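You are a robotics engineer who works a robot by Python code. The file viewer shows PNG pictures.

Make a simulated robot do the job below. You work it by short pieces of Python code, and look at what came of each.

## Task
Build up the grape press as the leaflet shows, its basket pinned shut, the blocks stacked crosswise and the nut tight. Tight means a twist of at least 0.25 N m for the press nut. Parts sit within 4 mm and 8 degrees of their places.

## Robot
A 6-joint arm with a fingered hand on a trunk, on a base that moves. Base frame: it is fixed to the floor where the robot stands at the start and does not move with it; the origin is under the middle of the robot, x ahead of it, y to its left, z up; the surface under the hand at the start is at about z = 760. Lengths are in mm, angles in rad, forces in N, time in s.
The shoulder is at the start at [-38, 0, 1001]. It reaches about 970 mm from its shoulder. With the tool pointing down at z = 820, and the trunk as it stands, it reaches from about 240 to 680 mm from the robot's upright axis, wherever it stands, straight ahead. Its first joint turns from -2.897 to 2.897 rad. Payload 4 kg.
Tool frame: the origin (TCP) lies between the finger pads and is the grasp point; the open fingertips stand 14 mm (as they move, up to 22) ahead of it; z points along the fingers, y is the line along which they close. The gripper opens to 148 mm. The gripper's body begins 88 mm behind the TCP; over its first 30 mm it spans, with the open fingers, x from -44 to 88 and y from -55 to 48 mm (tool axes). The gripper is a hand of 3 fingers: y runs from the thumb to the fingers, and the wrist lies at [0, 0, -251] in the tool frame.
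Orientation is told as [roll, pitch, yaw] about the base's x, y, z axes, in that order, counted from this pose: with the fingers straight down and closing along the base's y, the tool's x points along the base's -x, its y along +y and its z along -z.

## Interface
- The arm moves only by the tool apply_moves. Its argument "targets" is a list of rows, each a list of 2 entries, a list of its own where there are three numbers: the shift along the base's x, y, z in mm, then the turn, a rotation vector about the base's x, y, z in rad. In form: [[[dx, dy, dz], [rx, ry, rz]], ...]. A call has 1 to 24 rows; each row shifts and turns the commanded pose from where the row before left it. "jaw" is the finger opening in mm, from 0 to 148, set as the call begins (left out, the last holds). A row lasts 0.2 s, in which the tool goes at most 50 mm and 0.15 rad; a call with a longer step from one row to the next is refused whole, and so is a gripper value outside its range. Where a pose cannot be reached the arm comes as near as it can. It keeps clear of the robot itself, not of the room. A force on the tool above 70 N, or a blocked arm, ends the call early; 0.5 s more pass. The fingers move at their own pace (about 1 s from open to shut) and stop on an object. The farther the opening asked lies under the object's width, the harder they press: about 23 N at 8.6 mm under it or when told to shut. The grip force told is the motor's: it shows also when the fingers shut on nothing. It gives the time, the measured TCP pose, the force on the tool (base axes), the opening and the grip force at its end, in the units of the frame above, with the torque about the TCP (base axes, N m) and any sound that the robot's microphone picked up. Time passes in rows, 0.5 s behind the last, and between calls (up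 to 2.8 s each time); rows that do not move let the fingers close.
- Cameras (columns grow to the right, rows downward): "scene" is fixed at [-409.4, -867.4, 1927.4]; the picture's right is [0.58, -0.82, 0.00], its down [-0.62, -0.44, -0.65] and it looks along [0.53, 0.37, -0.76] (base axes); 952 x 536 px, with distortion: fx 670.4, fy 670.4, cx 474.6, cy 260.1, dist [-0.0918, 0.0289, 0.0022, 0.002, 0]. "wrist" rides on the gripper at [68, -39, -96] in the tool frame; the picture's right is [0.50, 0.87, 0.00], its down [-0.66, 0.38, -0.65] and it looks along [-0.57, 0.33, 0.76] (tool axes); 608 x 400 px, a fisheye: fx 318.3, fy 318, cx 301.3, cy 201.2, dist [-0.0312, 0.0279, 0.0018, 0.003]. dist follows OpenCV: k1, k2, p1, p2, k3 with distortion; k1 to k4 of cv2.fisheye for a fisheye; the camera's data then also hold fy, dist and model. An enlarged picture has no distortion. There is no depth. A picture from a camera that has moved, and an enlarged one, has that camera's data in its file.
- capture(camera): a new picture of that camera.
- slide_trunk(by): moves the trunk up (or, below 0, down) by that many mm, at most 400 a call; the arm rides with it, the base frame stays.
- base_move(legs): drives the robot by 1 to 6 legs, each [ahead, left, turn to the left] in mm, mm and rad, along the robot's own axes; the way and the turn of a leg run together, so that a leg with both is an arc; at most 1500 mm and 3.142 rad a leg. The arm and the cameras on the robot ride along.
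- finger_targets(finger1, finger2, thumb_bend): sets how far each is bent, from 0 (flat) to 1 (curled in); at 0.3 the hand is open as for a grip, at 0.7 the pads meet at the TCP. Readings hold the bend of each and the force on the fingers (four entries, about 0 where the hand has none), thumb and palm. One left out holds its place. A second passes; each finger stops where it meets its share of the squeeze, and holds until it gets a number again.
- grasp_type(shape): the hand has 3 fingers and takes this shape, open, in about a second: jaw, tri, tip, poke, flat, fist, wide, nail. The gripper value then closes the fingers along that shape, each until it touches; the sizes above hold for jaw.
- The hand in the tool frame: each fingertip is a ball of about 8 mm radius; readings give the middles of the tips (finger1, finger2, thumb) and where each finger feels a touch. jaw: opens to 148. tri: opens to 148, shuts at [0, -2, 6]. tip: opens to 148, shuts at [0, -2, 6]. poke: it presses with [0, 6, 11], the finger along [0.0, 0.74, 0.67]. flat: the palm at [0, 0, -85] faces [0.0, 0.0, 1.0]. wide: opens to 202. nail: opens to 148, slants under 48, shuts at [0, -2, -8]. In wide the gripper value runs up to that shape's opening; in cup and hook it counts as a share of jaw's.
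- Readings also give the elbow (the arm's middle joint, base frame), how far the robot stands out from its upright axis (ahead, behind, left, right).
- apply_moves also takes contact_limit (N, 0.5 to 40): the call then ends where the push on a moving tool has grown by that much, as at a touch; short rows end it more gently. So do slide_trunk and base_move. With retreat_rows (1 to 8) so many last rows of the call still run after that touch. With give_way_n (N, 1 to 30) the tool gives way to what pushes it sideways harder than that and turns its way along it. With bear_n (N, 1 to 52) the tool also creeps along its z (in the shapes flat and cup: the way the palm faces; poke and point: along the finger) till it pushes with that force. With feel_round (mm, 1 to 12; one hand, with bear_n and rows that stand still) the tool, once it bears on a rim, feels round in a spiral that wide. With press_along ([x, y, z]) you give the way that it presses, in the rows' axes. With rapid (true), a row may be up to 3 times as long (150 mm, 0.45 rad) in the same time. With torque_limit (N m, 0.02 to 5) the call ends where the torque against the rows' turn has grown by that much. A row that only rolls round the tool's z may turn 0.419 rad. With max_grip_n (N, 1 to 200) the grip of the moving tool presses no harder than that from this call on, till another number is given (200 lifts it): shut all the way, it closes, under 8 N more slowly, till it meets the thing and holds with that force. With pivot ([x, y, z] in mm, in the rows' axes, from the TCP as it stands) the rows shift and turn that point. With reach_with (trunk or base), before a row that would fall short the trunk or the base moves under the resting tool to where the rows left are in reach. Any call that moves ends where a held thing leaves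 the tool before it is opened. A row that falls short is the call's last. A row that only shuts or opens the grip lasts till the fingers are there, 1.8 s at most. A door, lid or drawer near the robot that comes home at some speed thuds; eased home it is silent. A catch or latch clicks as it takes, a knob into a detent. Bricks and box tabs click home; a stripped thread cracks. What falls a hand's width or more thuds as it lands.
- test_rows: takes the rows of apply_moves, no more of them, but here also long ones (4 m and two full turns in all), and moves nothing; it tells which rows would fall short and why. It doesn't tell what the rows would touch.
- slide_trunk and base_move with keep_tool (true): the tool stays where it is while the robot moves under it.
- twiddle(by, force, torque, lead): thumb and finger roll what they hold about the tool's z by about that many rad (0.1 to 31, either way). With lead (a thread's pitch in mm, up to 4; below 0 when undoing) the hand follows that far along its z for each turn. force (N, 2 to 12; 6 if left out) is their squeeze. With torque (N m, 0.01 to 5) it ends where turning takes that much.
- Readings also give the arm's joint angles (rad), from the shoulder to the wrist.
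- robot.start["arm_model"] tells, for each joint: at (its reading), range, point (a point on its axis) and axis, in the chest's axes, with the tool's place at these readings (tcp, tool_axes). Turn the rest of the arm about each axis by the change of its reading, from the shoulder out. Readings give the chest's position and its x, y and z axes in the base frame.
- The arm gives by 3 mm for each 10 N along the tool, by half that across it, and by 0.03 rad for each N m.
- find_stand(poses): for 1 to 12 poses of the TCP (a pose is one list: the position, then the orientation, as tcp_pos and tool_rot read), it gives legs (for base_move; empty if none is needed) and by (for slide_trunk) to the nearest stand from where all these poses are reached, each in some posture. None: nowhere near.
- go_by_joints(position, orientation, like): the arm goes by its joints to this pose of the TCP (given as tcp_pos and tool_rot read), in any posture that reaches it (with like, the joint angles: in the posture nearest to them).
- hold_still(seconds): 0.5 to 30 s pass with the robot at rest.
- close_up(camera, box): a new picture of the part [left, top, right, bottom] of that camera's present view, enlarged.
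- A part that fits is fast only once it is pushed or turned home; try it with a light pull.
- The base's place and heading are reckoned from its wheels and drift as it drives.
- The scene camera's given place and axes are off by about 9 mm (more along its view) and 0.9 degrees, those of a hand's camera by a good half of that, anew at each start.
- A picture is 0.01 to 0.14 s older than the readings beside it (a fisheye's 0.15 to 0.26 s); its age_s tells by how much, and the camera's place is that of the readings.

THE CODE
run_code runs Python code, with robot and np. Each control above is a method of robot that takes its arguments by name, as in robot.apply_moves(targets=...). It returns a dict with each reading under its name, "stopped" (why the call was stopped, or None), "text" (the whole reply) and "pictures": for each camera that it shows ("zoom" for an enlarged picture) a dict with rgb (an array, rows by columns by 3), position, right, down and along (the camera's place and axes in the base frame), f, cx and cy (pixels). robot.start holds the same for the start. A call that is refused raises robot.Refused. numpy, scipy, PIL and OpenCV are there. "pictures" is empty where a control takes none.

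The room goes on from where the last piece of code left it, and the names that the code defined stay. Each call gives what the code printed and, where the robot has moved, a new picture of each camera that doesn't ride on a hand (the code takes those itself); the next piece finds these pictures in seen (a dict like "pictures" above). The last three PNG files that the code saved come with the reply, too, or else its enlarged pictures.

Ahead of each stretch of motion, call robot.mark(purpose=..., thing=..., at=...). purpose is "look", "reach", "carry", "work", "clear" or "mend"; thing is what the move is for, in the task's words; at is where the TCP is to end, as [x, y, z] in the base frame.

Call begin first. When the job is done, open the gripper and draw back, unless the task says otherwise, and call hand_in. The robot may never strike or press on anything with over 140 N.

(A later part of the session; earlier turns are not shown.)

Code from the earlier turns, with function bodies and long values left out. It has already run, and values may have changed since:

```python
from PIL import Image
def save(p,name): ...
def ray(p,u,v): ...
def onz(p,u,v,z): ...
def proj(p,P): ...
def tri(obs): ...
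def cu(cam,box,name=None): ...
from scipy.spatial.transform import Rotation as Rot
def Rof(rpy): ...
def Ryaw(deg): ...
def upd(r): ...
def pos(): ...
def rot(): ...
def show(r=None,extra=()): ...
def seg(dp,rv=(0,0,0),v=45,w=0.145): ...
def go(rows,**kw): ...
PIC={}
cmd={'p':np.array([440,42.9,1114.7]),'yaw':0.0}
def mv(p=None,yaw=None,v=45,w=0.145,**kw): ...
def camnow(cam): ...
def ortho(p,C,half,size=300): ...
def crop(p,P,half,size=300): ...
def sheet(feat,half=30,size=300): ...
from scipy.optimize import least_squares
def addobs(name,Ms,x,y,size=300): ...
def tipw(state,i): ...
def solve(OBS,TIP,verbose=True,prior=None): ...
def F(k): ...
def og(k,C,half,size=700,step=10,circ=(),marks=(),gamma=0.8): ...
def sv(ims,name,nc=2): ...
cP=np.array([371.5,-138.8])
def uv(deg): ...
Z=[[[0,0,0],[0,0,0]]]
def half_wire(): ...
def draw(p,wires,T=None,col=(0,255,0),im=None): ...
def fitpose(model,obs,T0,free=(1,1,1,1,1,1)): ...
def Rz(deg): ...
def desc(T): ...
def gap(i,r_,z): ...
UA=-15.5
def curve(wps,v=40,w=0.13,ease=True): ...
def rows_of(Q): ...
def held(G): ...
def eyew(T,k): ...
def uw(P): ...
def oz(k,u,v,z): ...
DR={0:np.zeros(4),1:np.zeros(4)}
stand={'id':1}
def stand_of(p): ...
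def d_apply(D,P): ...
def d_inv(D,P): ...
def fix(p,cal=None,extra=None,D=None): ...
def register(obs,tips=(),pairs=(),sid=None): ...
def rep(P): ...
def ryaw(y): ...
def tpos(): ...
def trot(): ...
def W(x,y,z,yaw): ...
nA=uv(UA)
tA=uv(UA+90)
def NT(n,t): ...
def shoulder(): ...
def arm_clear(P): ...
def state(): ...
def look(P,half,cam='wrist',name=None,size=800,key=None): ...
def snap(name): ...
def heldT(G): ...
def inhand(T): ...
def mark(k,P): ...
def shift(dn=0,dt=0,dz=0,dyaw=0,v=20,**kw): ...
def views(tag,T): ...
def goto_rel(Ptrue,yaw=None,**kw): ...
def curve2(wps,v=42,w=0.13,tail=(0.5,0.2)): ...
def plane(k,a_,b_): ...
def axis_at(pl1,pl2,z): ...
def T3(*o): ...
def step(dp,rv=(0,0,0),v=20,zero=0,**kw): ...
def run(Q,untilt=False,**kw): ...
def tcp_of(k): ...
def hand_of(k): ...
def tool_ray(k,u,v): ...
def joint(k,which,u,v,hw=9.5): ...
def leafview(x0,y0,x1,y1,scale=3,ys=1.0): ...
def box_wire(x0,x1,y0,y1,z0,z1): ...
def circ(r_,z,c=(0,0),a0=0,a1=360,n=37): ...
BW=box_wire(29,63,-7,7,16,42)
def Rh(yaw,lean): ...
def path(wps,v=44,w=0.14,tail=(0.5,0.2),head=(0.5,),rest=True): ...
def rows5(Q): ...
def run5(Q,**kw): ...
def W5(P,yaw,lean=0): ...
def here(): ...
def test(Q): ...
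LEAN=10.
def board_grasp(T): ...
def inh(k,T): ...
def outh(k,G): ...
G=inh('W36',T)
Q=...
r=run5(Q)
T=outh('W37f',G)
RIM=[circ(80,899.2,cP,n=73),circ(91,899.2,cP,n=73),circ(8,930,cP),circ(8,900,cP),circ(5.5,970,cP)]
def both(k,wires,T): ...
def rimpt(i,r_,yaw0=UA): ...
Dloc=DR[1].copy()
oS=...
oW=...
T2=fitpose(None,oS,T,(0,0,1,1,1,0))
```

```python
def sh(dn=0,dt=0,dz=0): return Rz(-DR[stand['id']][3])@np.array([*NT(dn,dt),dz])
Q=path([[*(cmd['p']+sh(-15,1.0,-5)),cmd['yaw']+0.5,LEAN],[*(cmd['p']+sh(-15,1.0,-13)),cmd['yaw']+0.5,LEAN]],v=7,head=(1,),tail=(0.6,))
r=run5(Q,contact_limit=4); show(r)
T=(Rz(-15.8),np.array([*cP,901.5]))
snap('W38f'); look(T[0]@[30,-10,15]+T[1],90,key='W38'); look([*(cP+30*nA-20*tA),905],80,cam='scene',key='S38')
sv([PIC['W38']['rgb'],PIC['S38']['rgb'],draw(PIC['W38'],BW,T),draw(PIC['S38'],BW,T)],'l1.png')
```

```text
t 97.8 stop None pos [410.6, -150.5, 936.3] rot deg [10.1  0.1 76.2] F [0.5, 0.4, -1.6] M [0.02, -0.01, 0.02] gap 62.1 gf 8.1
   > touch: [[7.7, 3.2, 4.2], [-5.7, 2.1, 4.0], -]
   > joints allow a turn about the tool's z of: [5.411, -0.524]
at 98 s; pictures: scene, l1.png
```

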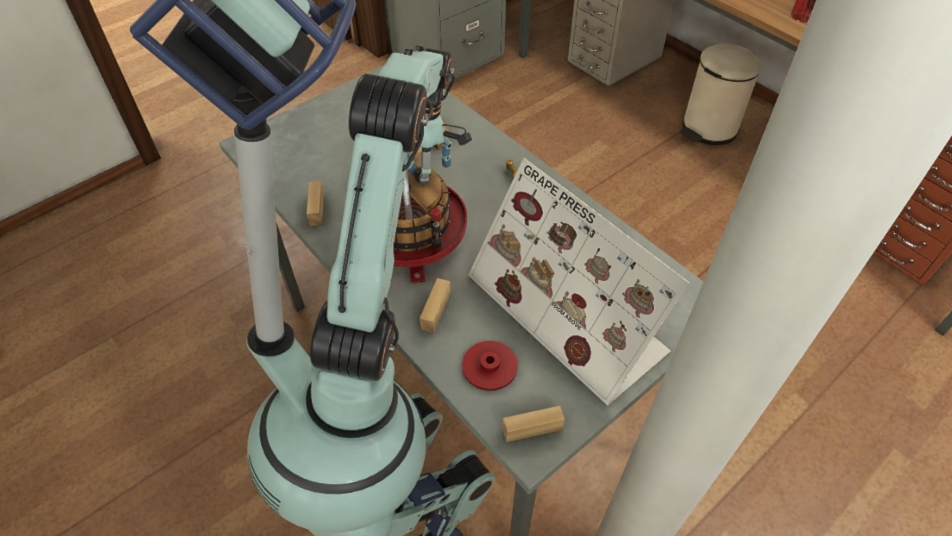

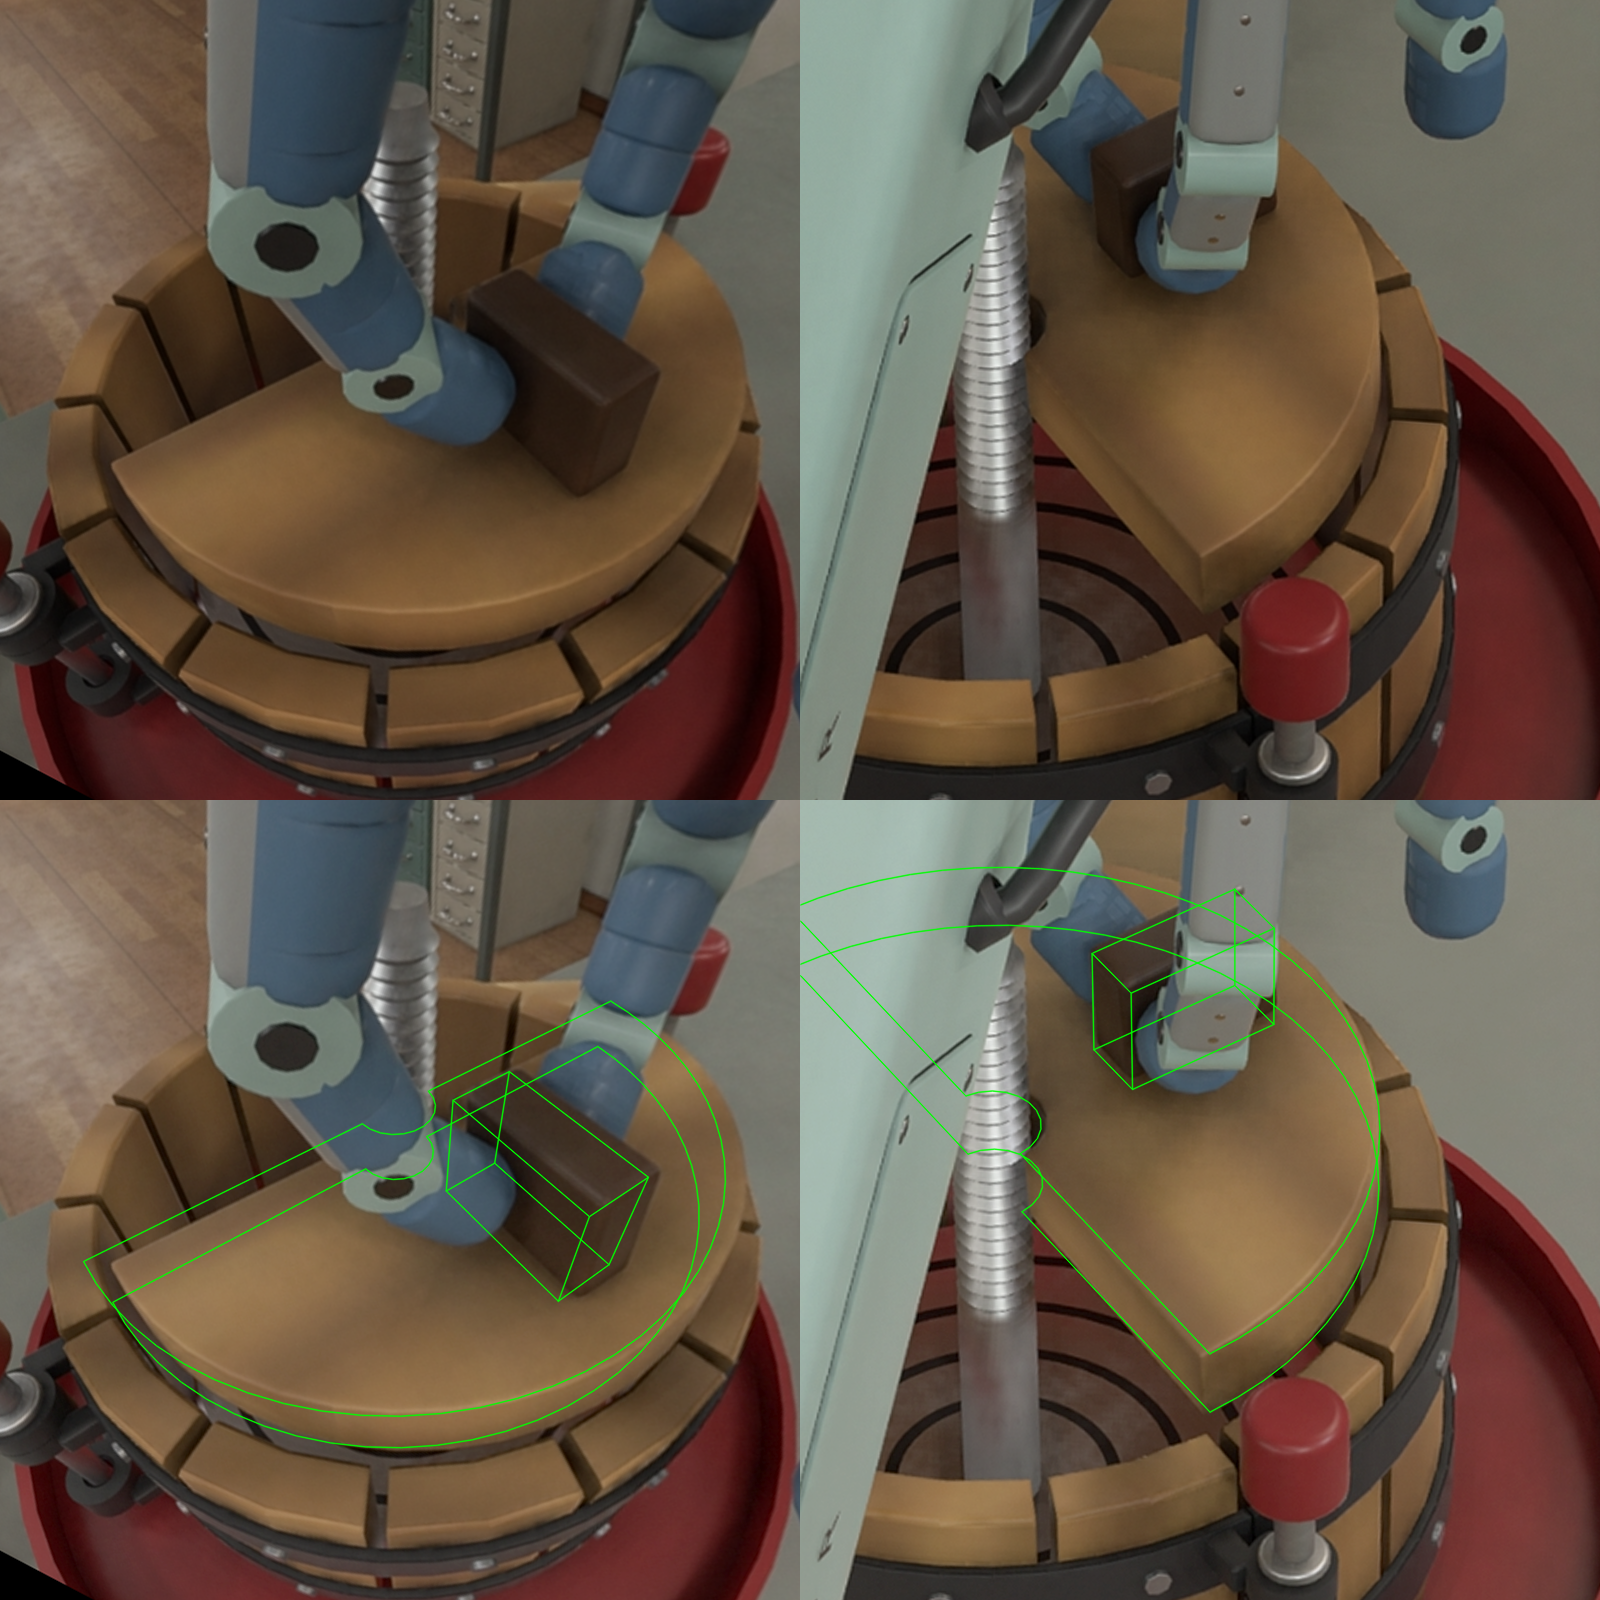

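```python
r=step([0,0,-88],v=5,contact_limit=4); show(r,['fingertips']); print(tpos())
snap('W39f'); look([*(cP+30*nA),850],90,key='W39'); look([*(cP+30*nA),930],100,cam='scene',key='S39')
sv([PIC['W39']['rgb'],PIC['S39']['rgb']],'l1.png')
```

```text
t 99.2 stop stopped in row 5: the force on the tool changed by as much as was asked; the commanded pose now lies on the row's line, as far along as the tool got pos [411.1, -151.3, 924.0] rot deg [10.1  0.2 76.3] F [-1.9, -0.1, 1.0] M [0.01, -0.01, -0.02] gap 63.8 gf 8.8
   fingertips [[14.4, 4.8, 4.9], [-10.3, 3.2, 4.0], [-0.5, -73.2, 6.1]]
   > touch: [[9.4, 4.2, 4.6], [-4.9, 3.1, 5.0], -]
   > joints allow a turn about the tool's z of: [5.411, -0.524]
   > stopped in row 5: the force on the tool changed by as much as was asked; the commanded pose now lies on the row's line, as far along as the tool got
[ 413.88464329 -148.07816756  924.62      ]
at 99 s; pictures: scene, l1.png
```

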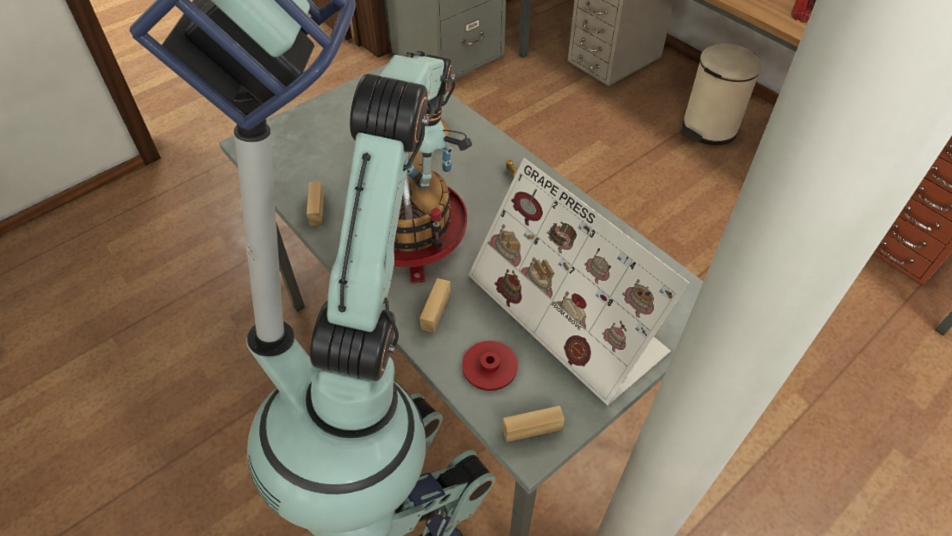

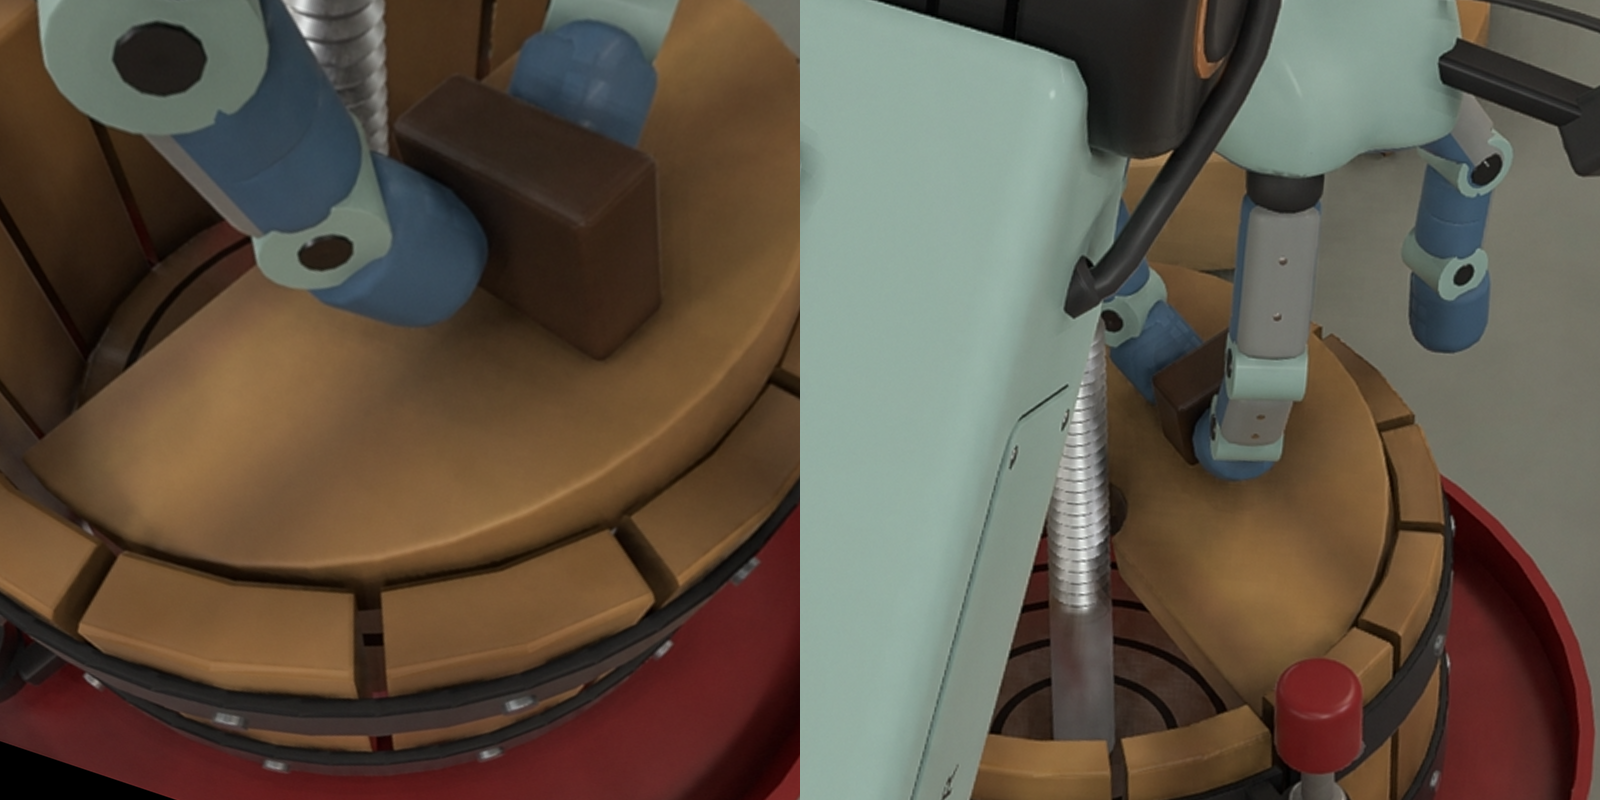

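```python
look([*(cP+40*nA+30*tA),905],70,key='W39b'); look([*(cP+50*nA+10*tA),905],60,cam='scene',key='S39b')
sv([PIC['W39b']['rgb'],PIC['S39b']['rgb']],'l1.png'); save(PIC['W39f'],'w.png')
Dk=DR[1].copy()
register([(rimpt(8,91),'W39',72,628),(rimpt(8,80),'W39',115,548),(rimpt(9,91),'W39',372,698),(rimpt(9,80),'W39',367,593),(rimpt(10,91),'W39',664,597),(rimpt(10,80),'W39',620,523)])
D39=DR[1].copy(); DR[1]=Dk
```

```text
drift [-1.56  2.58  0.14 -0.3 ] resid [0.6 0.7 1.8 0.6 0.5 0.7 0.1]
at 99 s; pictures: l1.png, w.png
```

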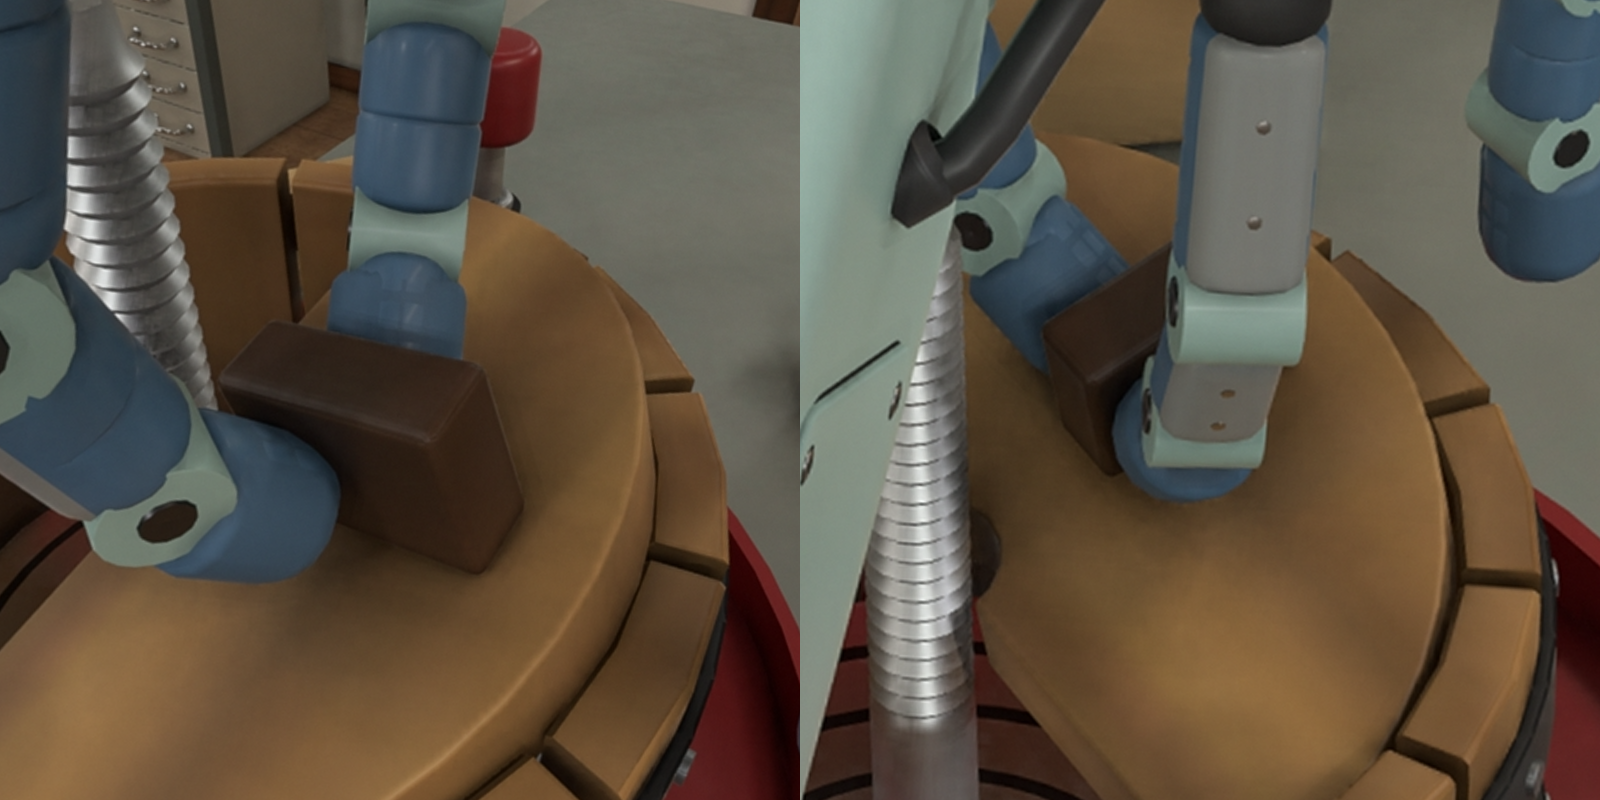

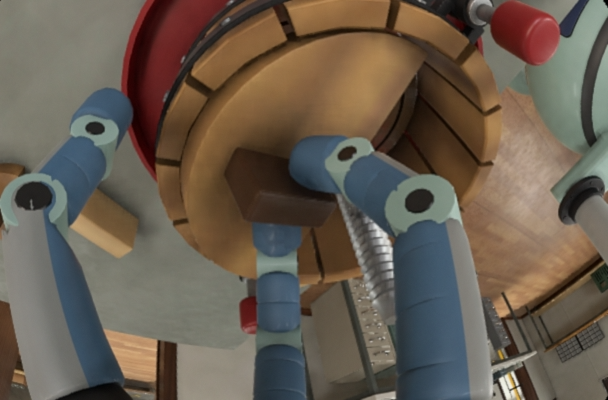

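```python
register([(rimpt(8,91),'W39',72,628),(rimpt(8,80),'W39',115,548),(rimpt(9,91),'W39',372,698),(rimpt(9,80),'W39',367,593),(rimpt(10,91),'W39',664,597),(rimpt(10,80),'W39',620,523),(rimpt(11,91),'W39b',728,574),(rimpt(11,80),'W39b',652,552),(rimpt(12,91),'W39b',696,386),(rimpt(1,80),'W39b',287,184),(rimpt(1,91),'W39b',292,160),(rimpt(5,91),'W39f',493,163),(rimpt(6,91),'W39f',499,106)])
D39=DR[1].copy()
oW=[([0.5,-77,16],'W39',24,457),([29,-7,42],'W39',392,127),([29,7,42],'W39',455,73),([63,7,42],'W39',656,158),([63,-7,42],'W39',588,224),([63,-7,16],'W39',602,363),([63,7,16],'W39',663,298)]
oS=[([29,7,42],'S39b',244,326),([29,-7,42],'S39b',288,383),([29,-7,16],'S39b',312,476),([0.5,-10,16],'S39b',180,597)]
T0_=(Rz(-15.8),np.array([*cP,890.]))
for o_ in (oW,oW+oS):
    T=fitpose(None,o_,T0_); desc(T); print(uw(T[1]))
for a_ in (-90,-60,-30,0,30,60,90):
    P=T[0]@[*(77*uv(a_)),0]+T[1]; print(a_,np.linalg.norm(P[:2]-cP).round(1),P[2].round(1))
sv([both('W39',BW,T),both('S39b',BW,T),both('W39b',BW,T)],'l1.png')
print(hand_of('W39')[1],uw(hand_of('W39')[1]))
```

```text
drift [-1.59  2.37 -0.53 -0.49] resid [1.  0.4 2.3 0.2 0.9 0.2 0.1 0.1 0.5 0.3 1.5 1.5 1.6 0.3]
resid [0.4 0.7 1.  0.5 1.  0.6 0.5]
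  at [ 375.6 -136.4  880.8] ZYX deg [-15.59 -13.01   9.18]
[3.28839278 3.36977165]
resid [0.8 0.5 1.3 1.1 1.1 0.3 1.3 0.5 1.4 0.8 1.7]
  at [ 378.2 -137.6  883. ] ZYX deg [-17.35 -14.33  10.09]
[6.13773227 2.96611456]
-90 73.2 869.9
-60 77.7 881.2
-30 80.2 892.9
0 80.7 902.0
30 80.3 906.0
60 79.8 903.8
90 79.0 896.0
[ 411.3638429  -149.47245718  923.48852355] [41.26610313  0.36884389]
at 99 s; pictures: l1.png
```

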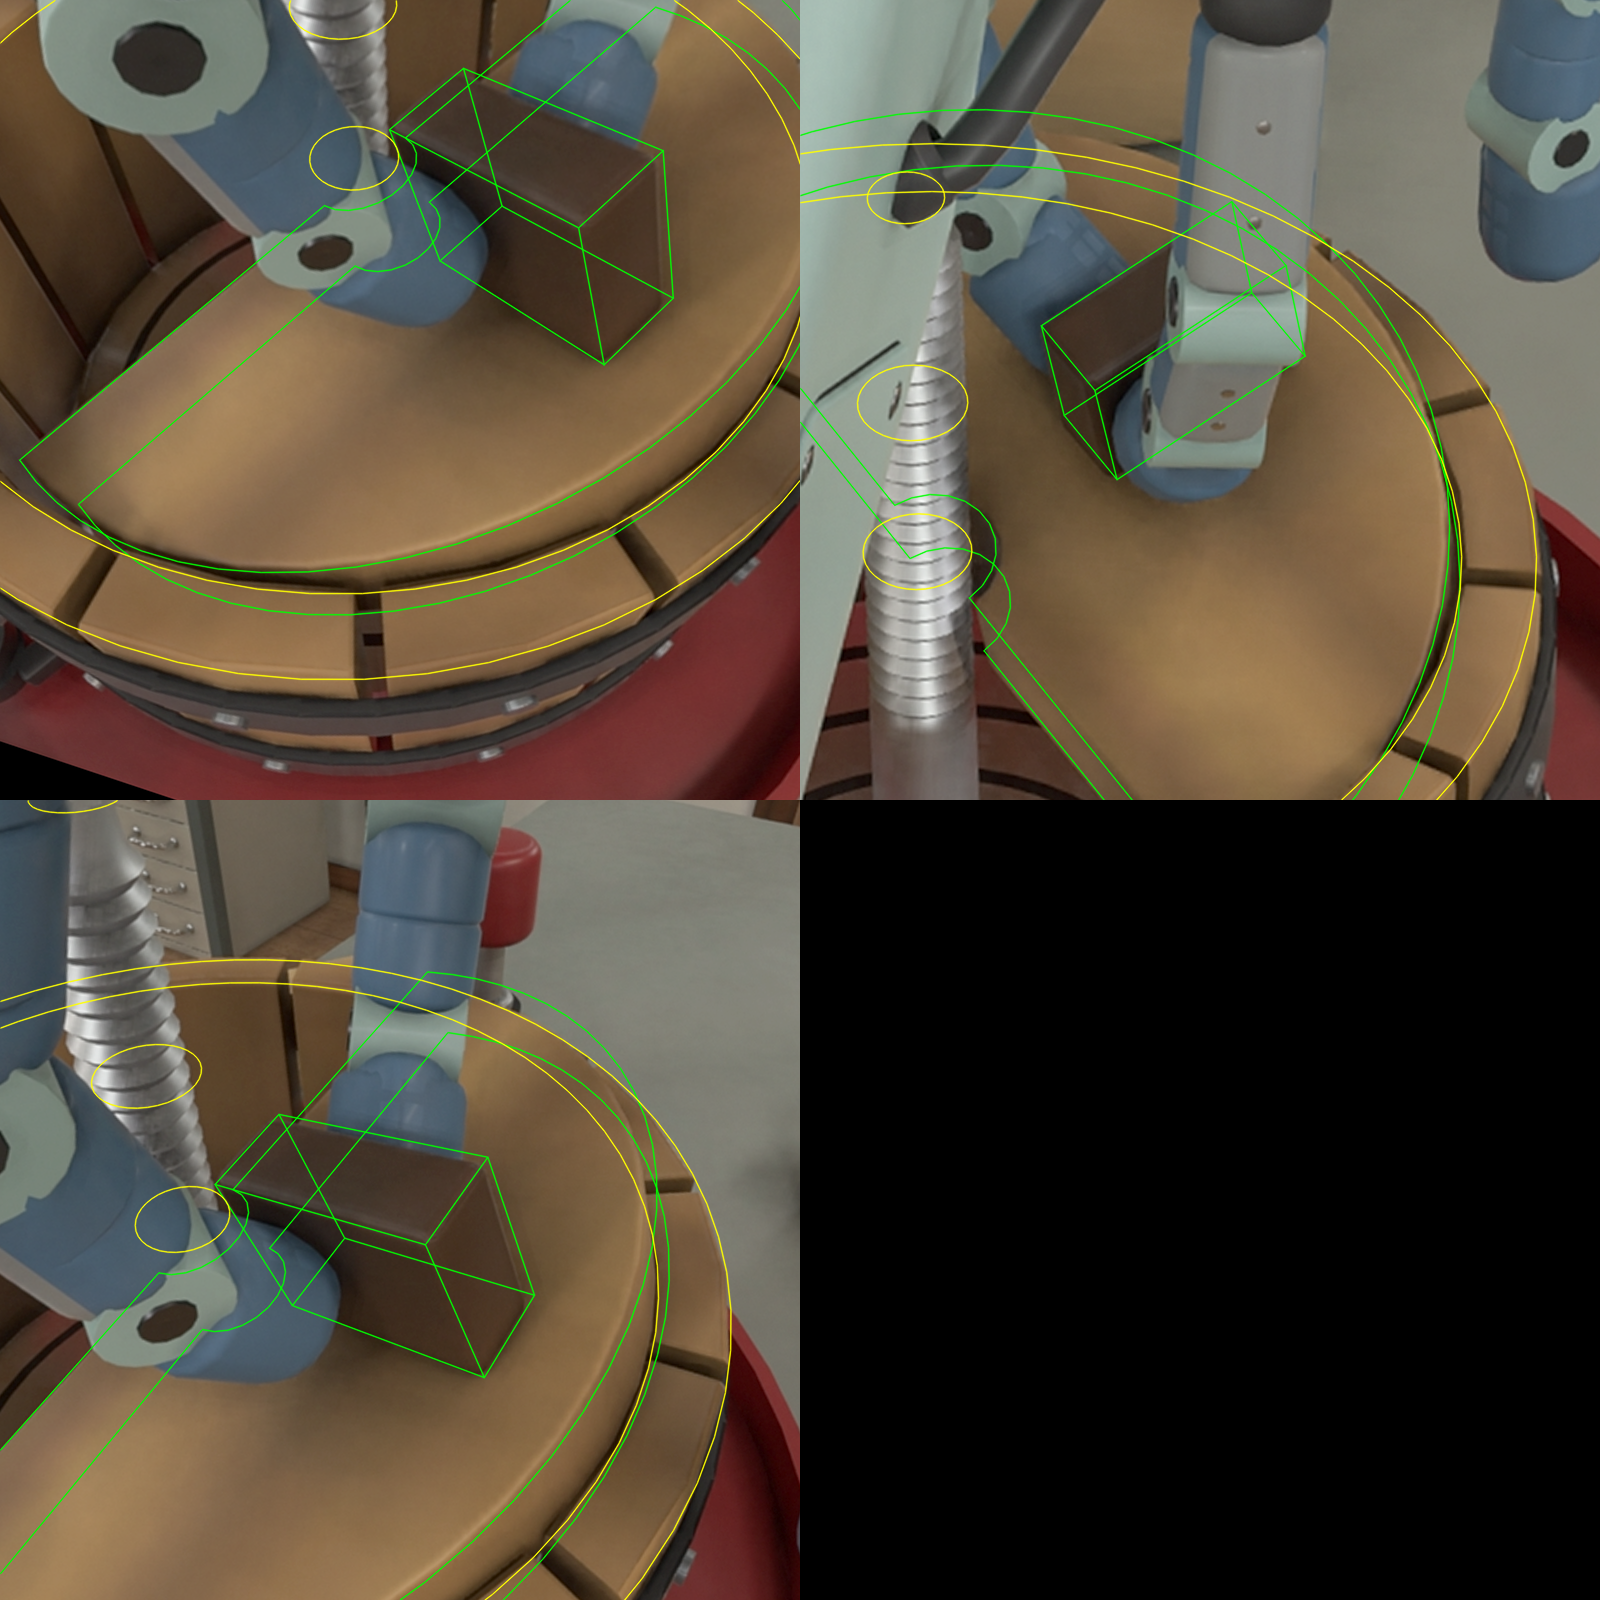

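```python
robot.mark(purpose='mend',thing='first press board',at=[*(cmd['p']+sh(-2.5,-1.5,8)).round(1)])
print(cmd,pos())
r=step(sh(-2.5,-1.5,8),v=4,zero=1); show(r,['fingertips'])
snap('W40f'); look([*(cP+30*nA-15*tA),900],100,key='W40'); look([*(cP+40*nA+30*tA),905],70,key='W40b'); look([*(cP+40*nA-15*tA),905],75,cam='scene',key='S40')
sv([PIC['W40']['rgb'],PIC['S40']['rgb'],PIC['W40b']['rgb']],'l1.png'); save(PIC['W40f'],'w.png')
```

```text
{'p': array([ 409.56362347, -151.70612063,  924.08201205]), 'yaw': np.float64(76.36901758560622), 'tilt': array([0., 0., 0.]), 'lean': np.float64(10.0)} [ 411.1 -151.3  924. ]
t 100.3 stop None pos [408.4, -153.0, 930.6] rot deg [10.1  0.1 76.1] F [0.9, 0.7, -1.2] M [0.0, 0.0, 0.01] gap 63.4 gf 8.5
   fingertips [[13.9, 4.7, 4.9], [-11.2, 1.5, 5.0], [-0.5, -73.2, 6.1]]
   > touch: [[8.5, 4.3, 4.6], [-5.1, 1.9, 4.0], -]
   > joints allow a turn about the tool's z of: [5.411, -0.524]
at 100 s; pictures: scene, l1.png, w.png
```

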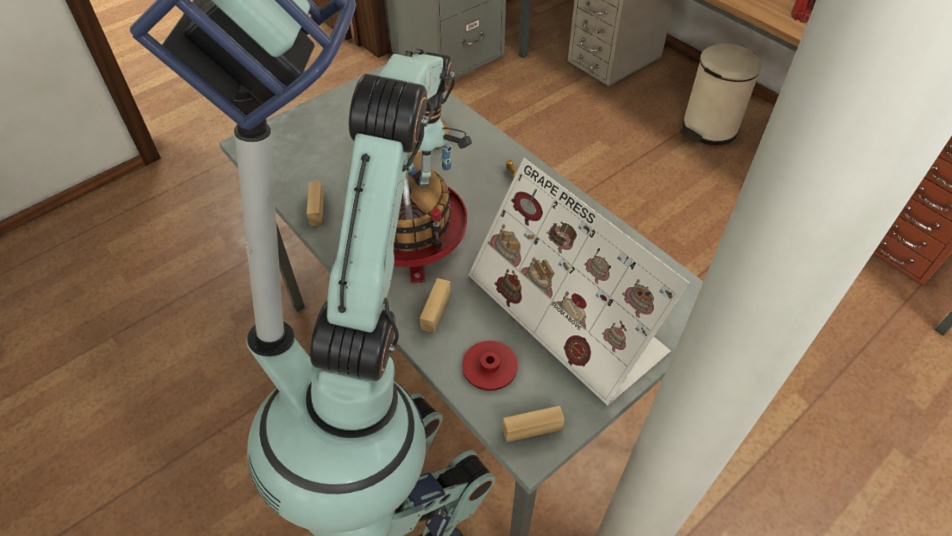

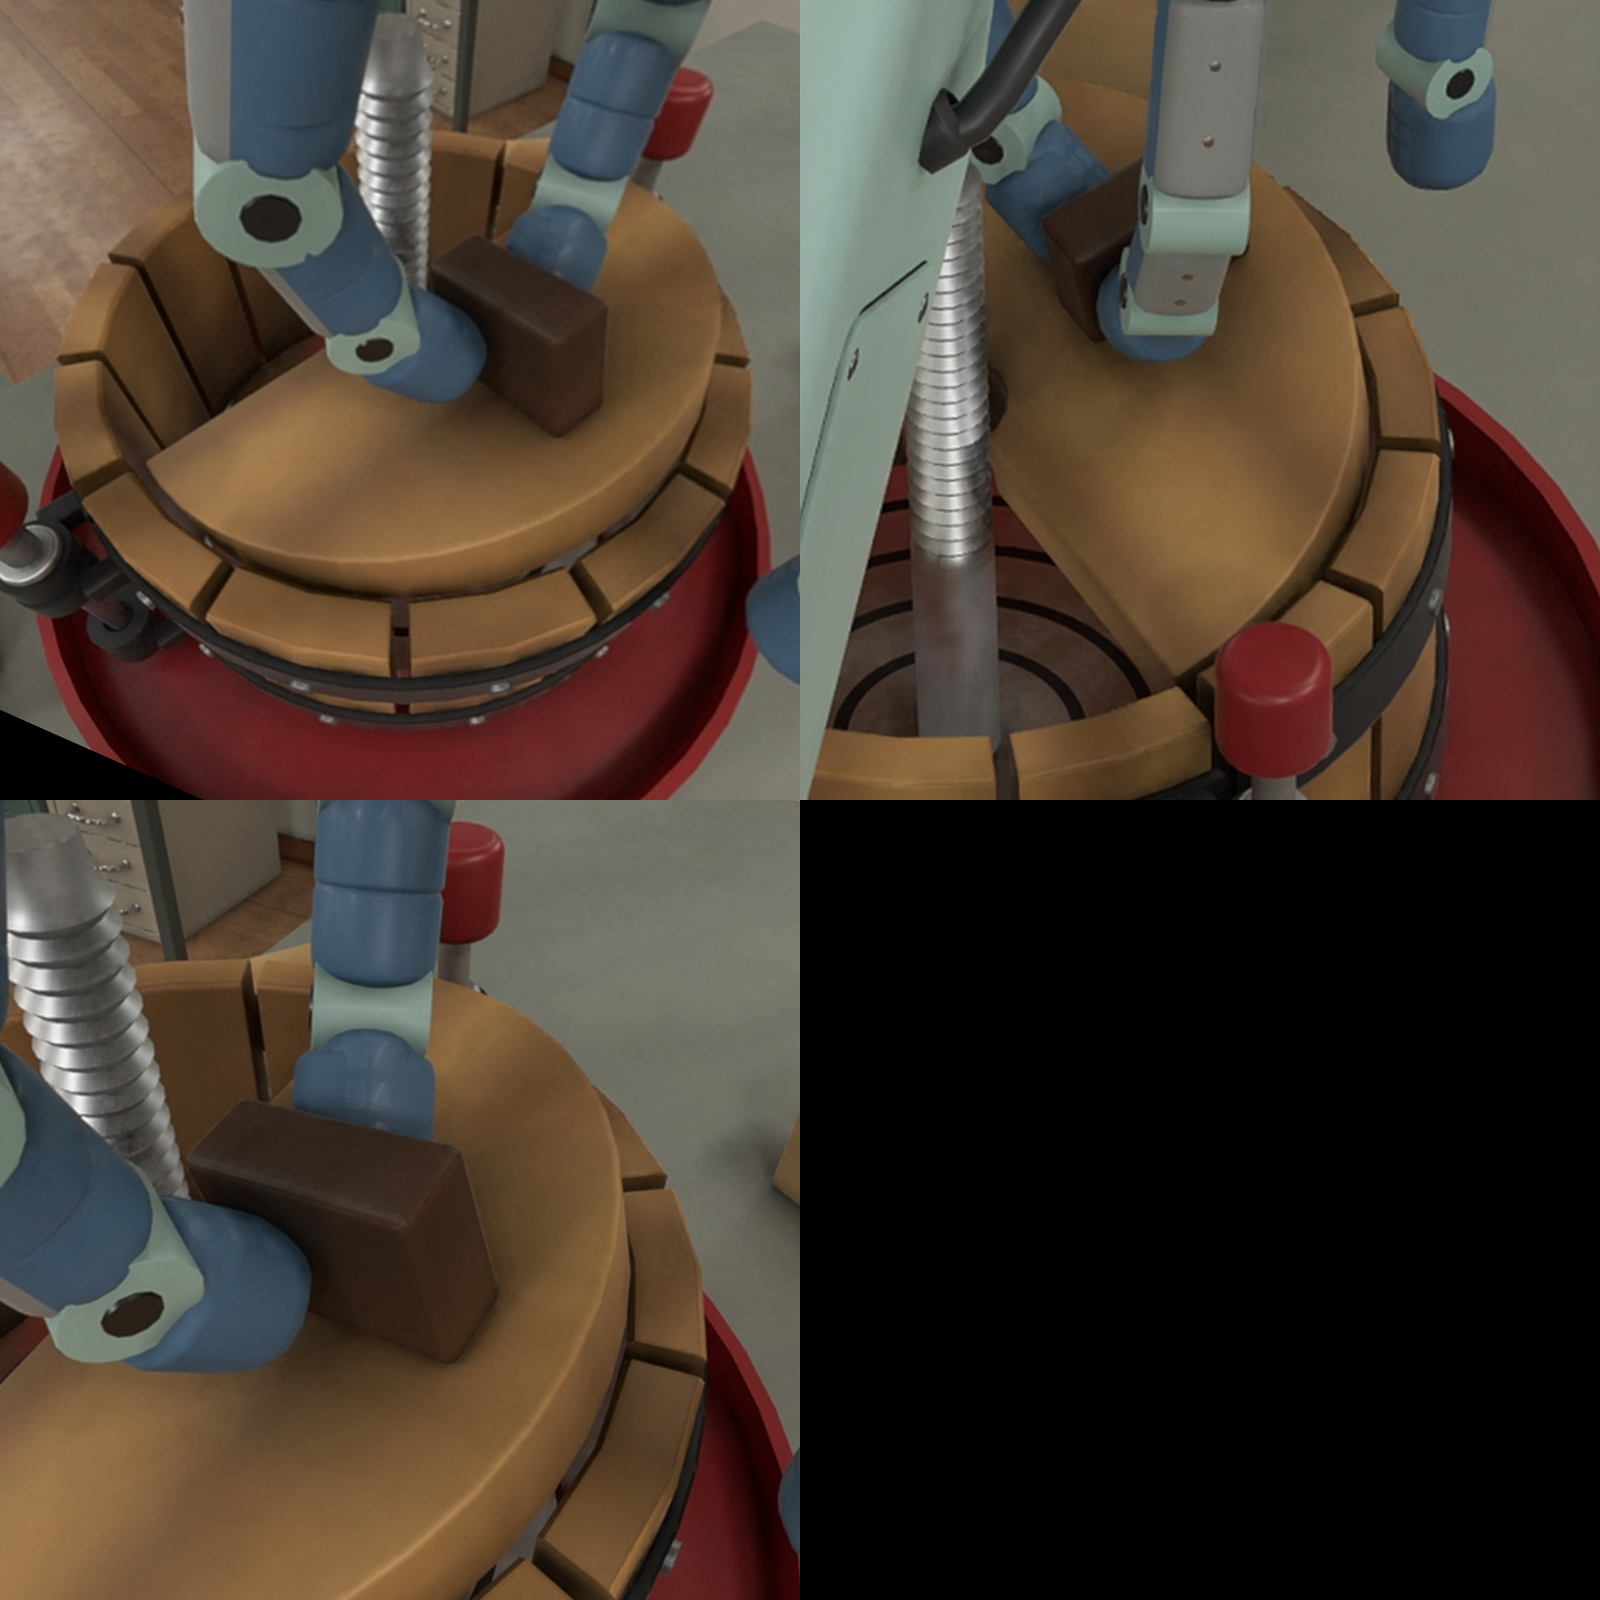

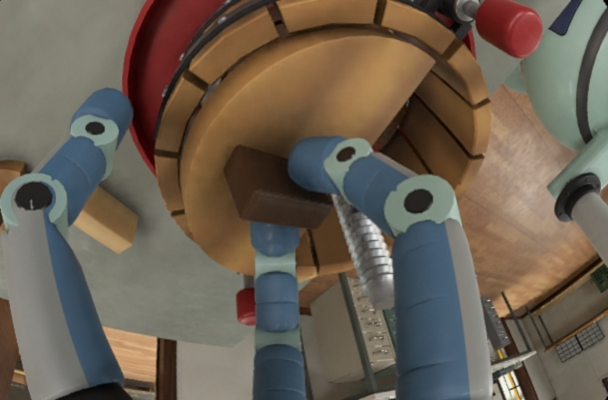

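```python
def dens(P,n=400):
    P=np.array(P,float); s=np.r_[0,np.cumsum(np.linalg.norm(np.diff(P,axis=0),axis=1))]; t=np.linspace(0,s[-1],n)
    return np.stack([np.interp(t,s,P[:,i]) for i in range(3)],1)
def raycurve(o,d,C):
    e=C-o; e=e-np.outer(e@d,d); i=np.argmin((e*e).sum(1)); j=i+1 if i+1<len(C) else i-1
    tn=e[j]-e[i]; tn/=np.linalg.norm(tn)+1e-12
    return (e[i]@np.cross(d,tn))*(1 if j>i else -1)
def fit2(obs,curves,T0,free=(1,1,1,1,1,1),wp=1.0):
    free=np.array(free,bool)
    def mk(z):
        y=np.zeros(6); y[free]=z; return Rot.from_rotvec(y[:3]).as_matrix()@T0[0],T0[1]+y[3:]
    rays=[(np.array(m,float),ray(F(v),x,y)) for m,v,x,y in obs]
    cr=[(dens(C),[ray(F(v),x,y) for x,y in P]) for C,v,P in curves]
    def res(z):
        R,t=mk(z); out=[]
        for m,(o,d) in rays:
            e=R@m+t-o; out+=list(wp*(e-d*(e@d)))
        for C,rs in cr:
            Cw=C@R.T+t
            out+=[raycurve(o,d,Cw) for o,d in rs]
        return np.array(out)
    s=least_squares(res,np.zeros(free.sum()),x_scale=np.array([.01,.01,.01,1,1,1])[free],diff_step=None)
    n=3*len(rays); print('pts',(np.linalg.norm(s.fun[:n].reshape(-1,3),axis=1)/wp).round(1),'curves',s.fun[n:].round(1))
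    return mk(s.x)
register([(rimpt(5,91),'W40',110,260),(rimpt(6,91),'W40',57,361),(rimpt(6,80),'W40',103,354),(rimpt(7,91),'W40',79,494),(rimpt(7,80),'W40',122,470),(rimpt(8,91),'W40',201,617),(rimpt(8,80),'W40',232,564),(rimpt(9,91),'W40',400,664),(rimpt(9,80),'W40',400,602),(rimpt(10,91),'W40',603,613),(rimpt(10,80),'W40',571,566),(rimpt(11,91),'W40',732,492),(rimpt(11,80),'W40',685,470),(rimpt(12,91),'W40',751,365),(rimpt(1,80),'W40',499,165)])
arcT=circ(76.3,16,a0=-89.6,a1=89.6,n=90); arcB=circ(76.5,0.3,a0=-89.6,a1=89.6,n=90); stT=[[0.7,-77,16],[0.7,77,16]]
oW=[([0.5,-76.5,16],'W40',148,463),([29,-7,42],'W40',429,267),([29,7,42],'W40',472,233),([63,7,42],'W40',609,297),([63,-7,42],'W40',560,340),([63,-7,16],'W40',558,439),([63,7,16],'W40',605,398)]
cW=[(arcT,'W40',[(175,505),(230,544),(330,563),(450,556),(550,519),(630,463),(690,392),(718,315),(708,245),(665,198)]),(stT,'W40',[(240,407),(325,353)]),(arcB,'W40',[(340,592),(450,591),(545,565),(640,500)])]
cS=[(arcT,'S40',[(555,440),(560,380),(548,300),(510,225),(460,172),(530,505),(485,580),(440,625)]),(stT,'S40',[(192,432),(280,545),(375,665)])]
oS=[([29,7,42],'S40',241,222),([29,-7,42],'S40',276,268),([29,-7,16],'S40',297,343)]
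for o_,c_ in ((oW,cW),(oW+oS,cW+cS)):
    T=fit2(o_,c_,T); desc(T); print(uw(T[1]))
sv([both('W40',BW,T),both('S40',BW,T)],'l1.png'); print(uw(hand_of('W40')[1]),hand_of('W40')[1])
```

```text
drift [-1.03  2.67  0.04 -0.48] resid [1.2 1.2 1.1 0.1 1.2 1.1 0.3 0.2 0.3 0.5 0.4 1.2 1.1 0.3 2.3 0. ]
pts [1.5 0.8 1.2 0.4 1.2 0.2 0.6] curves [-0.1 -0.8 -0.3 -0.9 -0.6  0.2  0.7  0.5 -0.3  0.  -0.2 -0.9  0.7  0.1 -0.6 -0.3]
  at [ 375.1 -138.9  889. ] ZYX deg [-17.16 -13.04   6.82]
[3.5339092  0.82702063]
pts [1.5 0.3 1.6 1.  0.5 0.7 1.  0.5 0.9 1.2] curves [ 0.1 -0.8 -0.3 -0.9 -0.4  0.4  1.   0.9 -0.1  0.2 -0.6 -1.3  0.7  0.1 -0.5 -0.1 -0.2 -0.1 -0.1  0.2  0.8  0.5  0.6  1.2 -2.2 -1.  -0.1]
  at [ 375.2 -139.3  889.8] ZYX deg [-16.88 -12.76   6.35]
[3.68581635 0.51499348]
[39.86121367 -1.34534971] [ 409.55195032 -150.74886596  930.90171302]
at 100 s; pictures: l1.png
```

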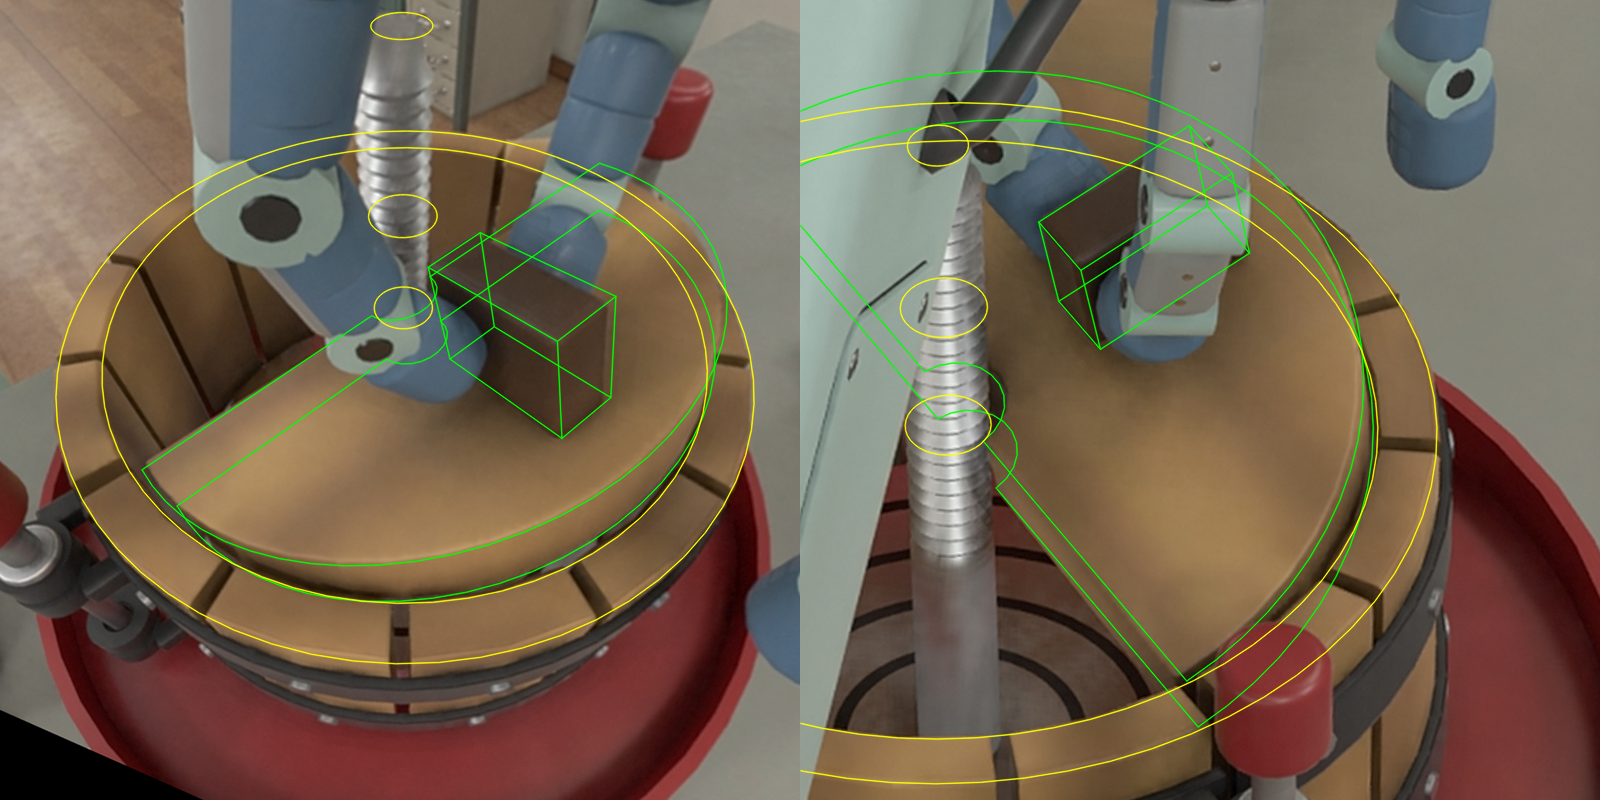

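```python
def finger_pts(az,rt):
    kn=np.interp(rt,[5,18,31,38,60,82,109],[39,49,57,60,64,66,72]); kz=np.interp(rt,[5,18,38,82,109],[-38.4,-39,-42,-46,-53])
    ds=np.interp(rt,[5,18,31,38,82,109],[24,32,44,48,77,93]); dz=np.interp(rt,[5,38,82,109],[-12,-12,-16,-29]); tz=np.interp(rt,[82,109],[6,-12])
    J=np.array([[*(r_*uv(az)),z] for r_,z in ((40,-88),(kn,kz),(ds,dz),(rt,tz))]); return dens(J,40)
def hand_clear(R,P,rts,extra=None):
    out={}
    pins=[cP+107.8*tA,cP-107.8*tA]
    def cyl(Q,c,r0,r1,z0,z1):
        rr=np.hypot(*(Q[:,:2]-c).T); dr=np.maximum(np.maximum(r0-rr,rr-r1),0); dz=np.maximum(np.maximum(z0-Q[:,2],Q[:,2]-z1),0); return np.hypot(dr,dz).min()
    g=np.linspace(-1,1,23); palm=np.array([[44*x,48*y,z] for x in g for y in g for z in (-86,-100,-120,-136)])
    parts={'f1':(finger_pts(30,rts[0]),8.5),'f2':(finger_pts(150,rts[1]),8.5),'th':(finger_pts(-90,rts[2]),8.5),'palm':(palm,0),'cam':(dens([[40,-23,-120],[72,-41,-100]],8),18)}
    for k,(Q,rad) in parts.items():
        Q=Q@R.T+P
        out[k]=dict(wall=cyl(Q,cP,79.5,93,809,899.5)-rad,sp=cyl(Q,cP,0,8,809,970)-rad,pin=min(cyl(Q,c,0,11,809,928.5) for c in pins)-rad,tray=min(cyl(Q,cP,0,132,780,810),cyl(Q,cP,126,132,780,825))-rad)
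    return {k:{a_:round(float(b_)) for a_,b_ in v.items() if b_<25} for k,v in out.items()}
Rt,Pt=hand_of('W40'); G=inh('W40',T)
piv=T[0]@[0,0,8]+T[1]
dR=Rot.from_matrix(Rz(-15.8)@T[0].T).as_rotvec()
for f in (0.6,0.75,1.0):
    Rd=Rot.from_rotvec(dR*f).as_matrix(); R2=Rd@Rt; P2=Rd@(Pt-piv)+piv
    pinch=P2+R2@[1,3,5]; pb=T[0].T@(Pt+Rt@[1,3,5]-T[1])
    P2=P2+[0,0,816+pb[2]-pinch[2]]
    print(f,pb.round(1),P2.round(1),hand_clear(R2,P2,(12,12,73)))
```

```text
0.6 [39.7  1.  28.7] [ 414.1 -149.8  848.4] {'f1': {'wall': 20, 'sp': 22}, 'f2': {'wall': 15, 'sp': 21}, 'th': {'wall': 10, 'tray': 2}, 'palm': {'wall': 22, 'sp': 17}, 'cam': {}}
0.75 [39.7  1.  28.7] [ 415.1 -149.6  848.3] {'f1': {'wall': 18, 'sp': 22}, 'f2': {'wall': 12, 'sp': 22}, 'th': {'wall': 10, 'tray': -1}, 'palm': {'wall': 21, 'sp': 21}, 'cam': {}}
1.0 [39.7  1.  28.7] [ 416.7 -149.2  848. ] {'f1': {'wall': 16, 'sp': 23}, 'f2': {'wall': 7, 'sp': 23}, 'th': {'wall': 10, 'tray': -5}, 'palm': {'wall': 20}, 'cam': {}}
at 100 s; pictures: none, as the robot has not moved
```

```python
n3=np.r_[nA,0]; t3=np.r_[tA,0]
rv=0.55*(dR@t3)*t3+0.85*(dR@n3)*n3+[0,0,dR[2]]
Rd=Rot.from_rotvec(rv).as_matrix(); dp=Rd@(Pt-piv)+piv-Pt; dp[:2]+=cP+0.4*nA-0.3*tA-piv[:2]
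print(np.degrees(rv),dp)
Dm=Rz(-DR[1][3]); rvr=Dm@rv; dpr=Dm@dp
robot.mark(purpose='carry',thing='first press board',at=[*(cmd['p']+dpr+[0,0,-75]).round(1)])
rows=[[(dpr/4).tolist(),(rvr/4).tolist()] for _ in range(4)]
r=go(rows+seg([0,0,-6],v=3)+Z,contact_limit=3); show(r)
cmd['p']=cmd['p']+dpr+[0,0,-6]; cmd['extra']=Rot.from_rotvec(rvr).as_matrix()
snap('W41f'); look([*(cP+30*nA-15*tA),895],100,key='W41'); look([*(cP+40*nA-15*tA),905],75,cam='scene',key='S41')
sv([PIC['W41']['rgb'],PIC['S41']['rgb']],'l1.png'); save(PIC['W41f'],'w.png')
```

```text
[-3.13519482  8.19863286  0.3648932 ] [ 3.04010387  2.36577108 -4.96933776]
t 102.0 stop None pos [413.5, -149.2, 921.1] rot deg [17.2  5.  76.9] F [-0.3, 0.5, -1.4] M [-0.01, -0.01, -0.03] gap 63.3 gf 7.9
   > touch: [[9.1, 3.9, 5.4], [-4.8, 1.7, 4.3], -]
   > joints allow a turn about the tool's z of: [5.411, -0.524]
at 102 s; pictures: scene, l1.png, w.png
```

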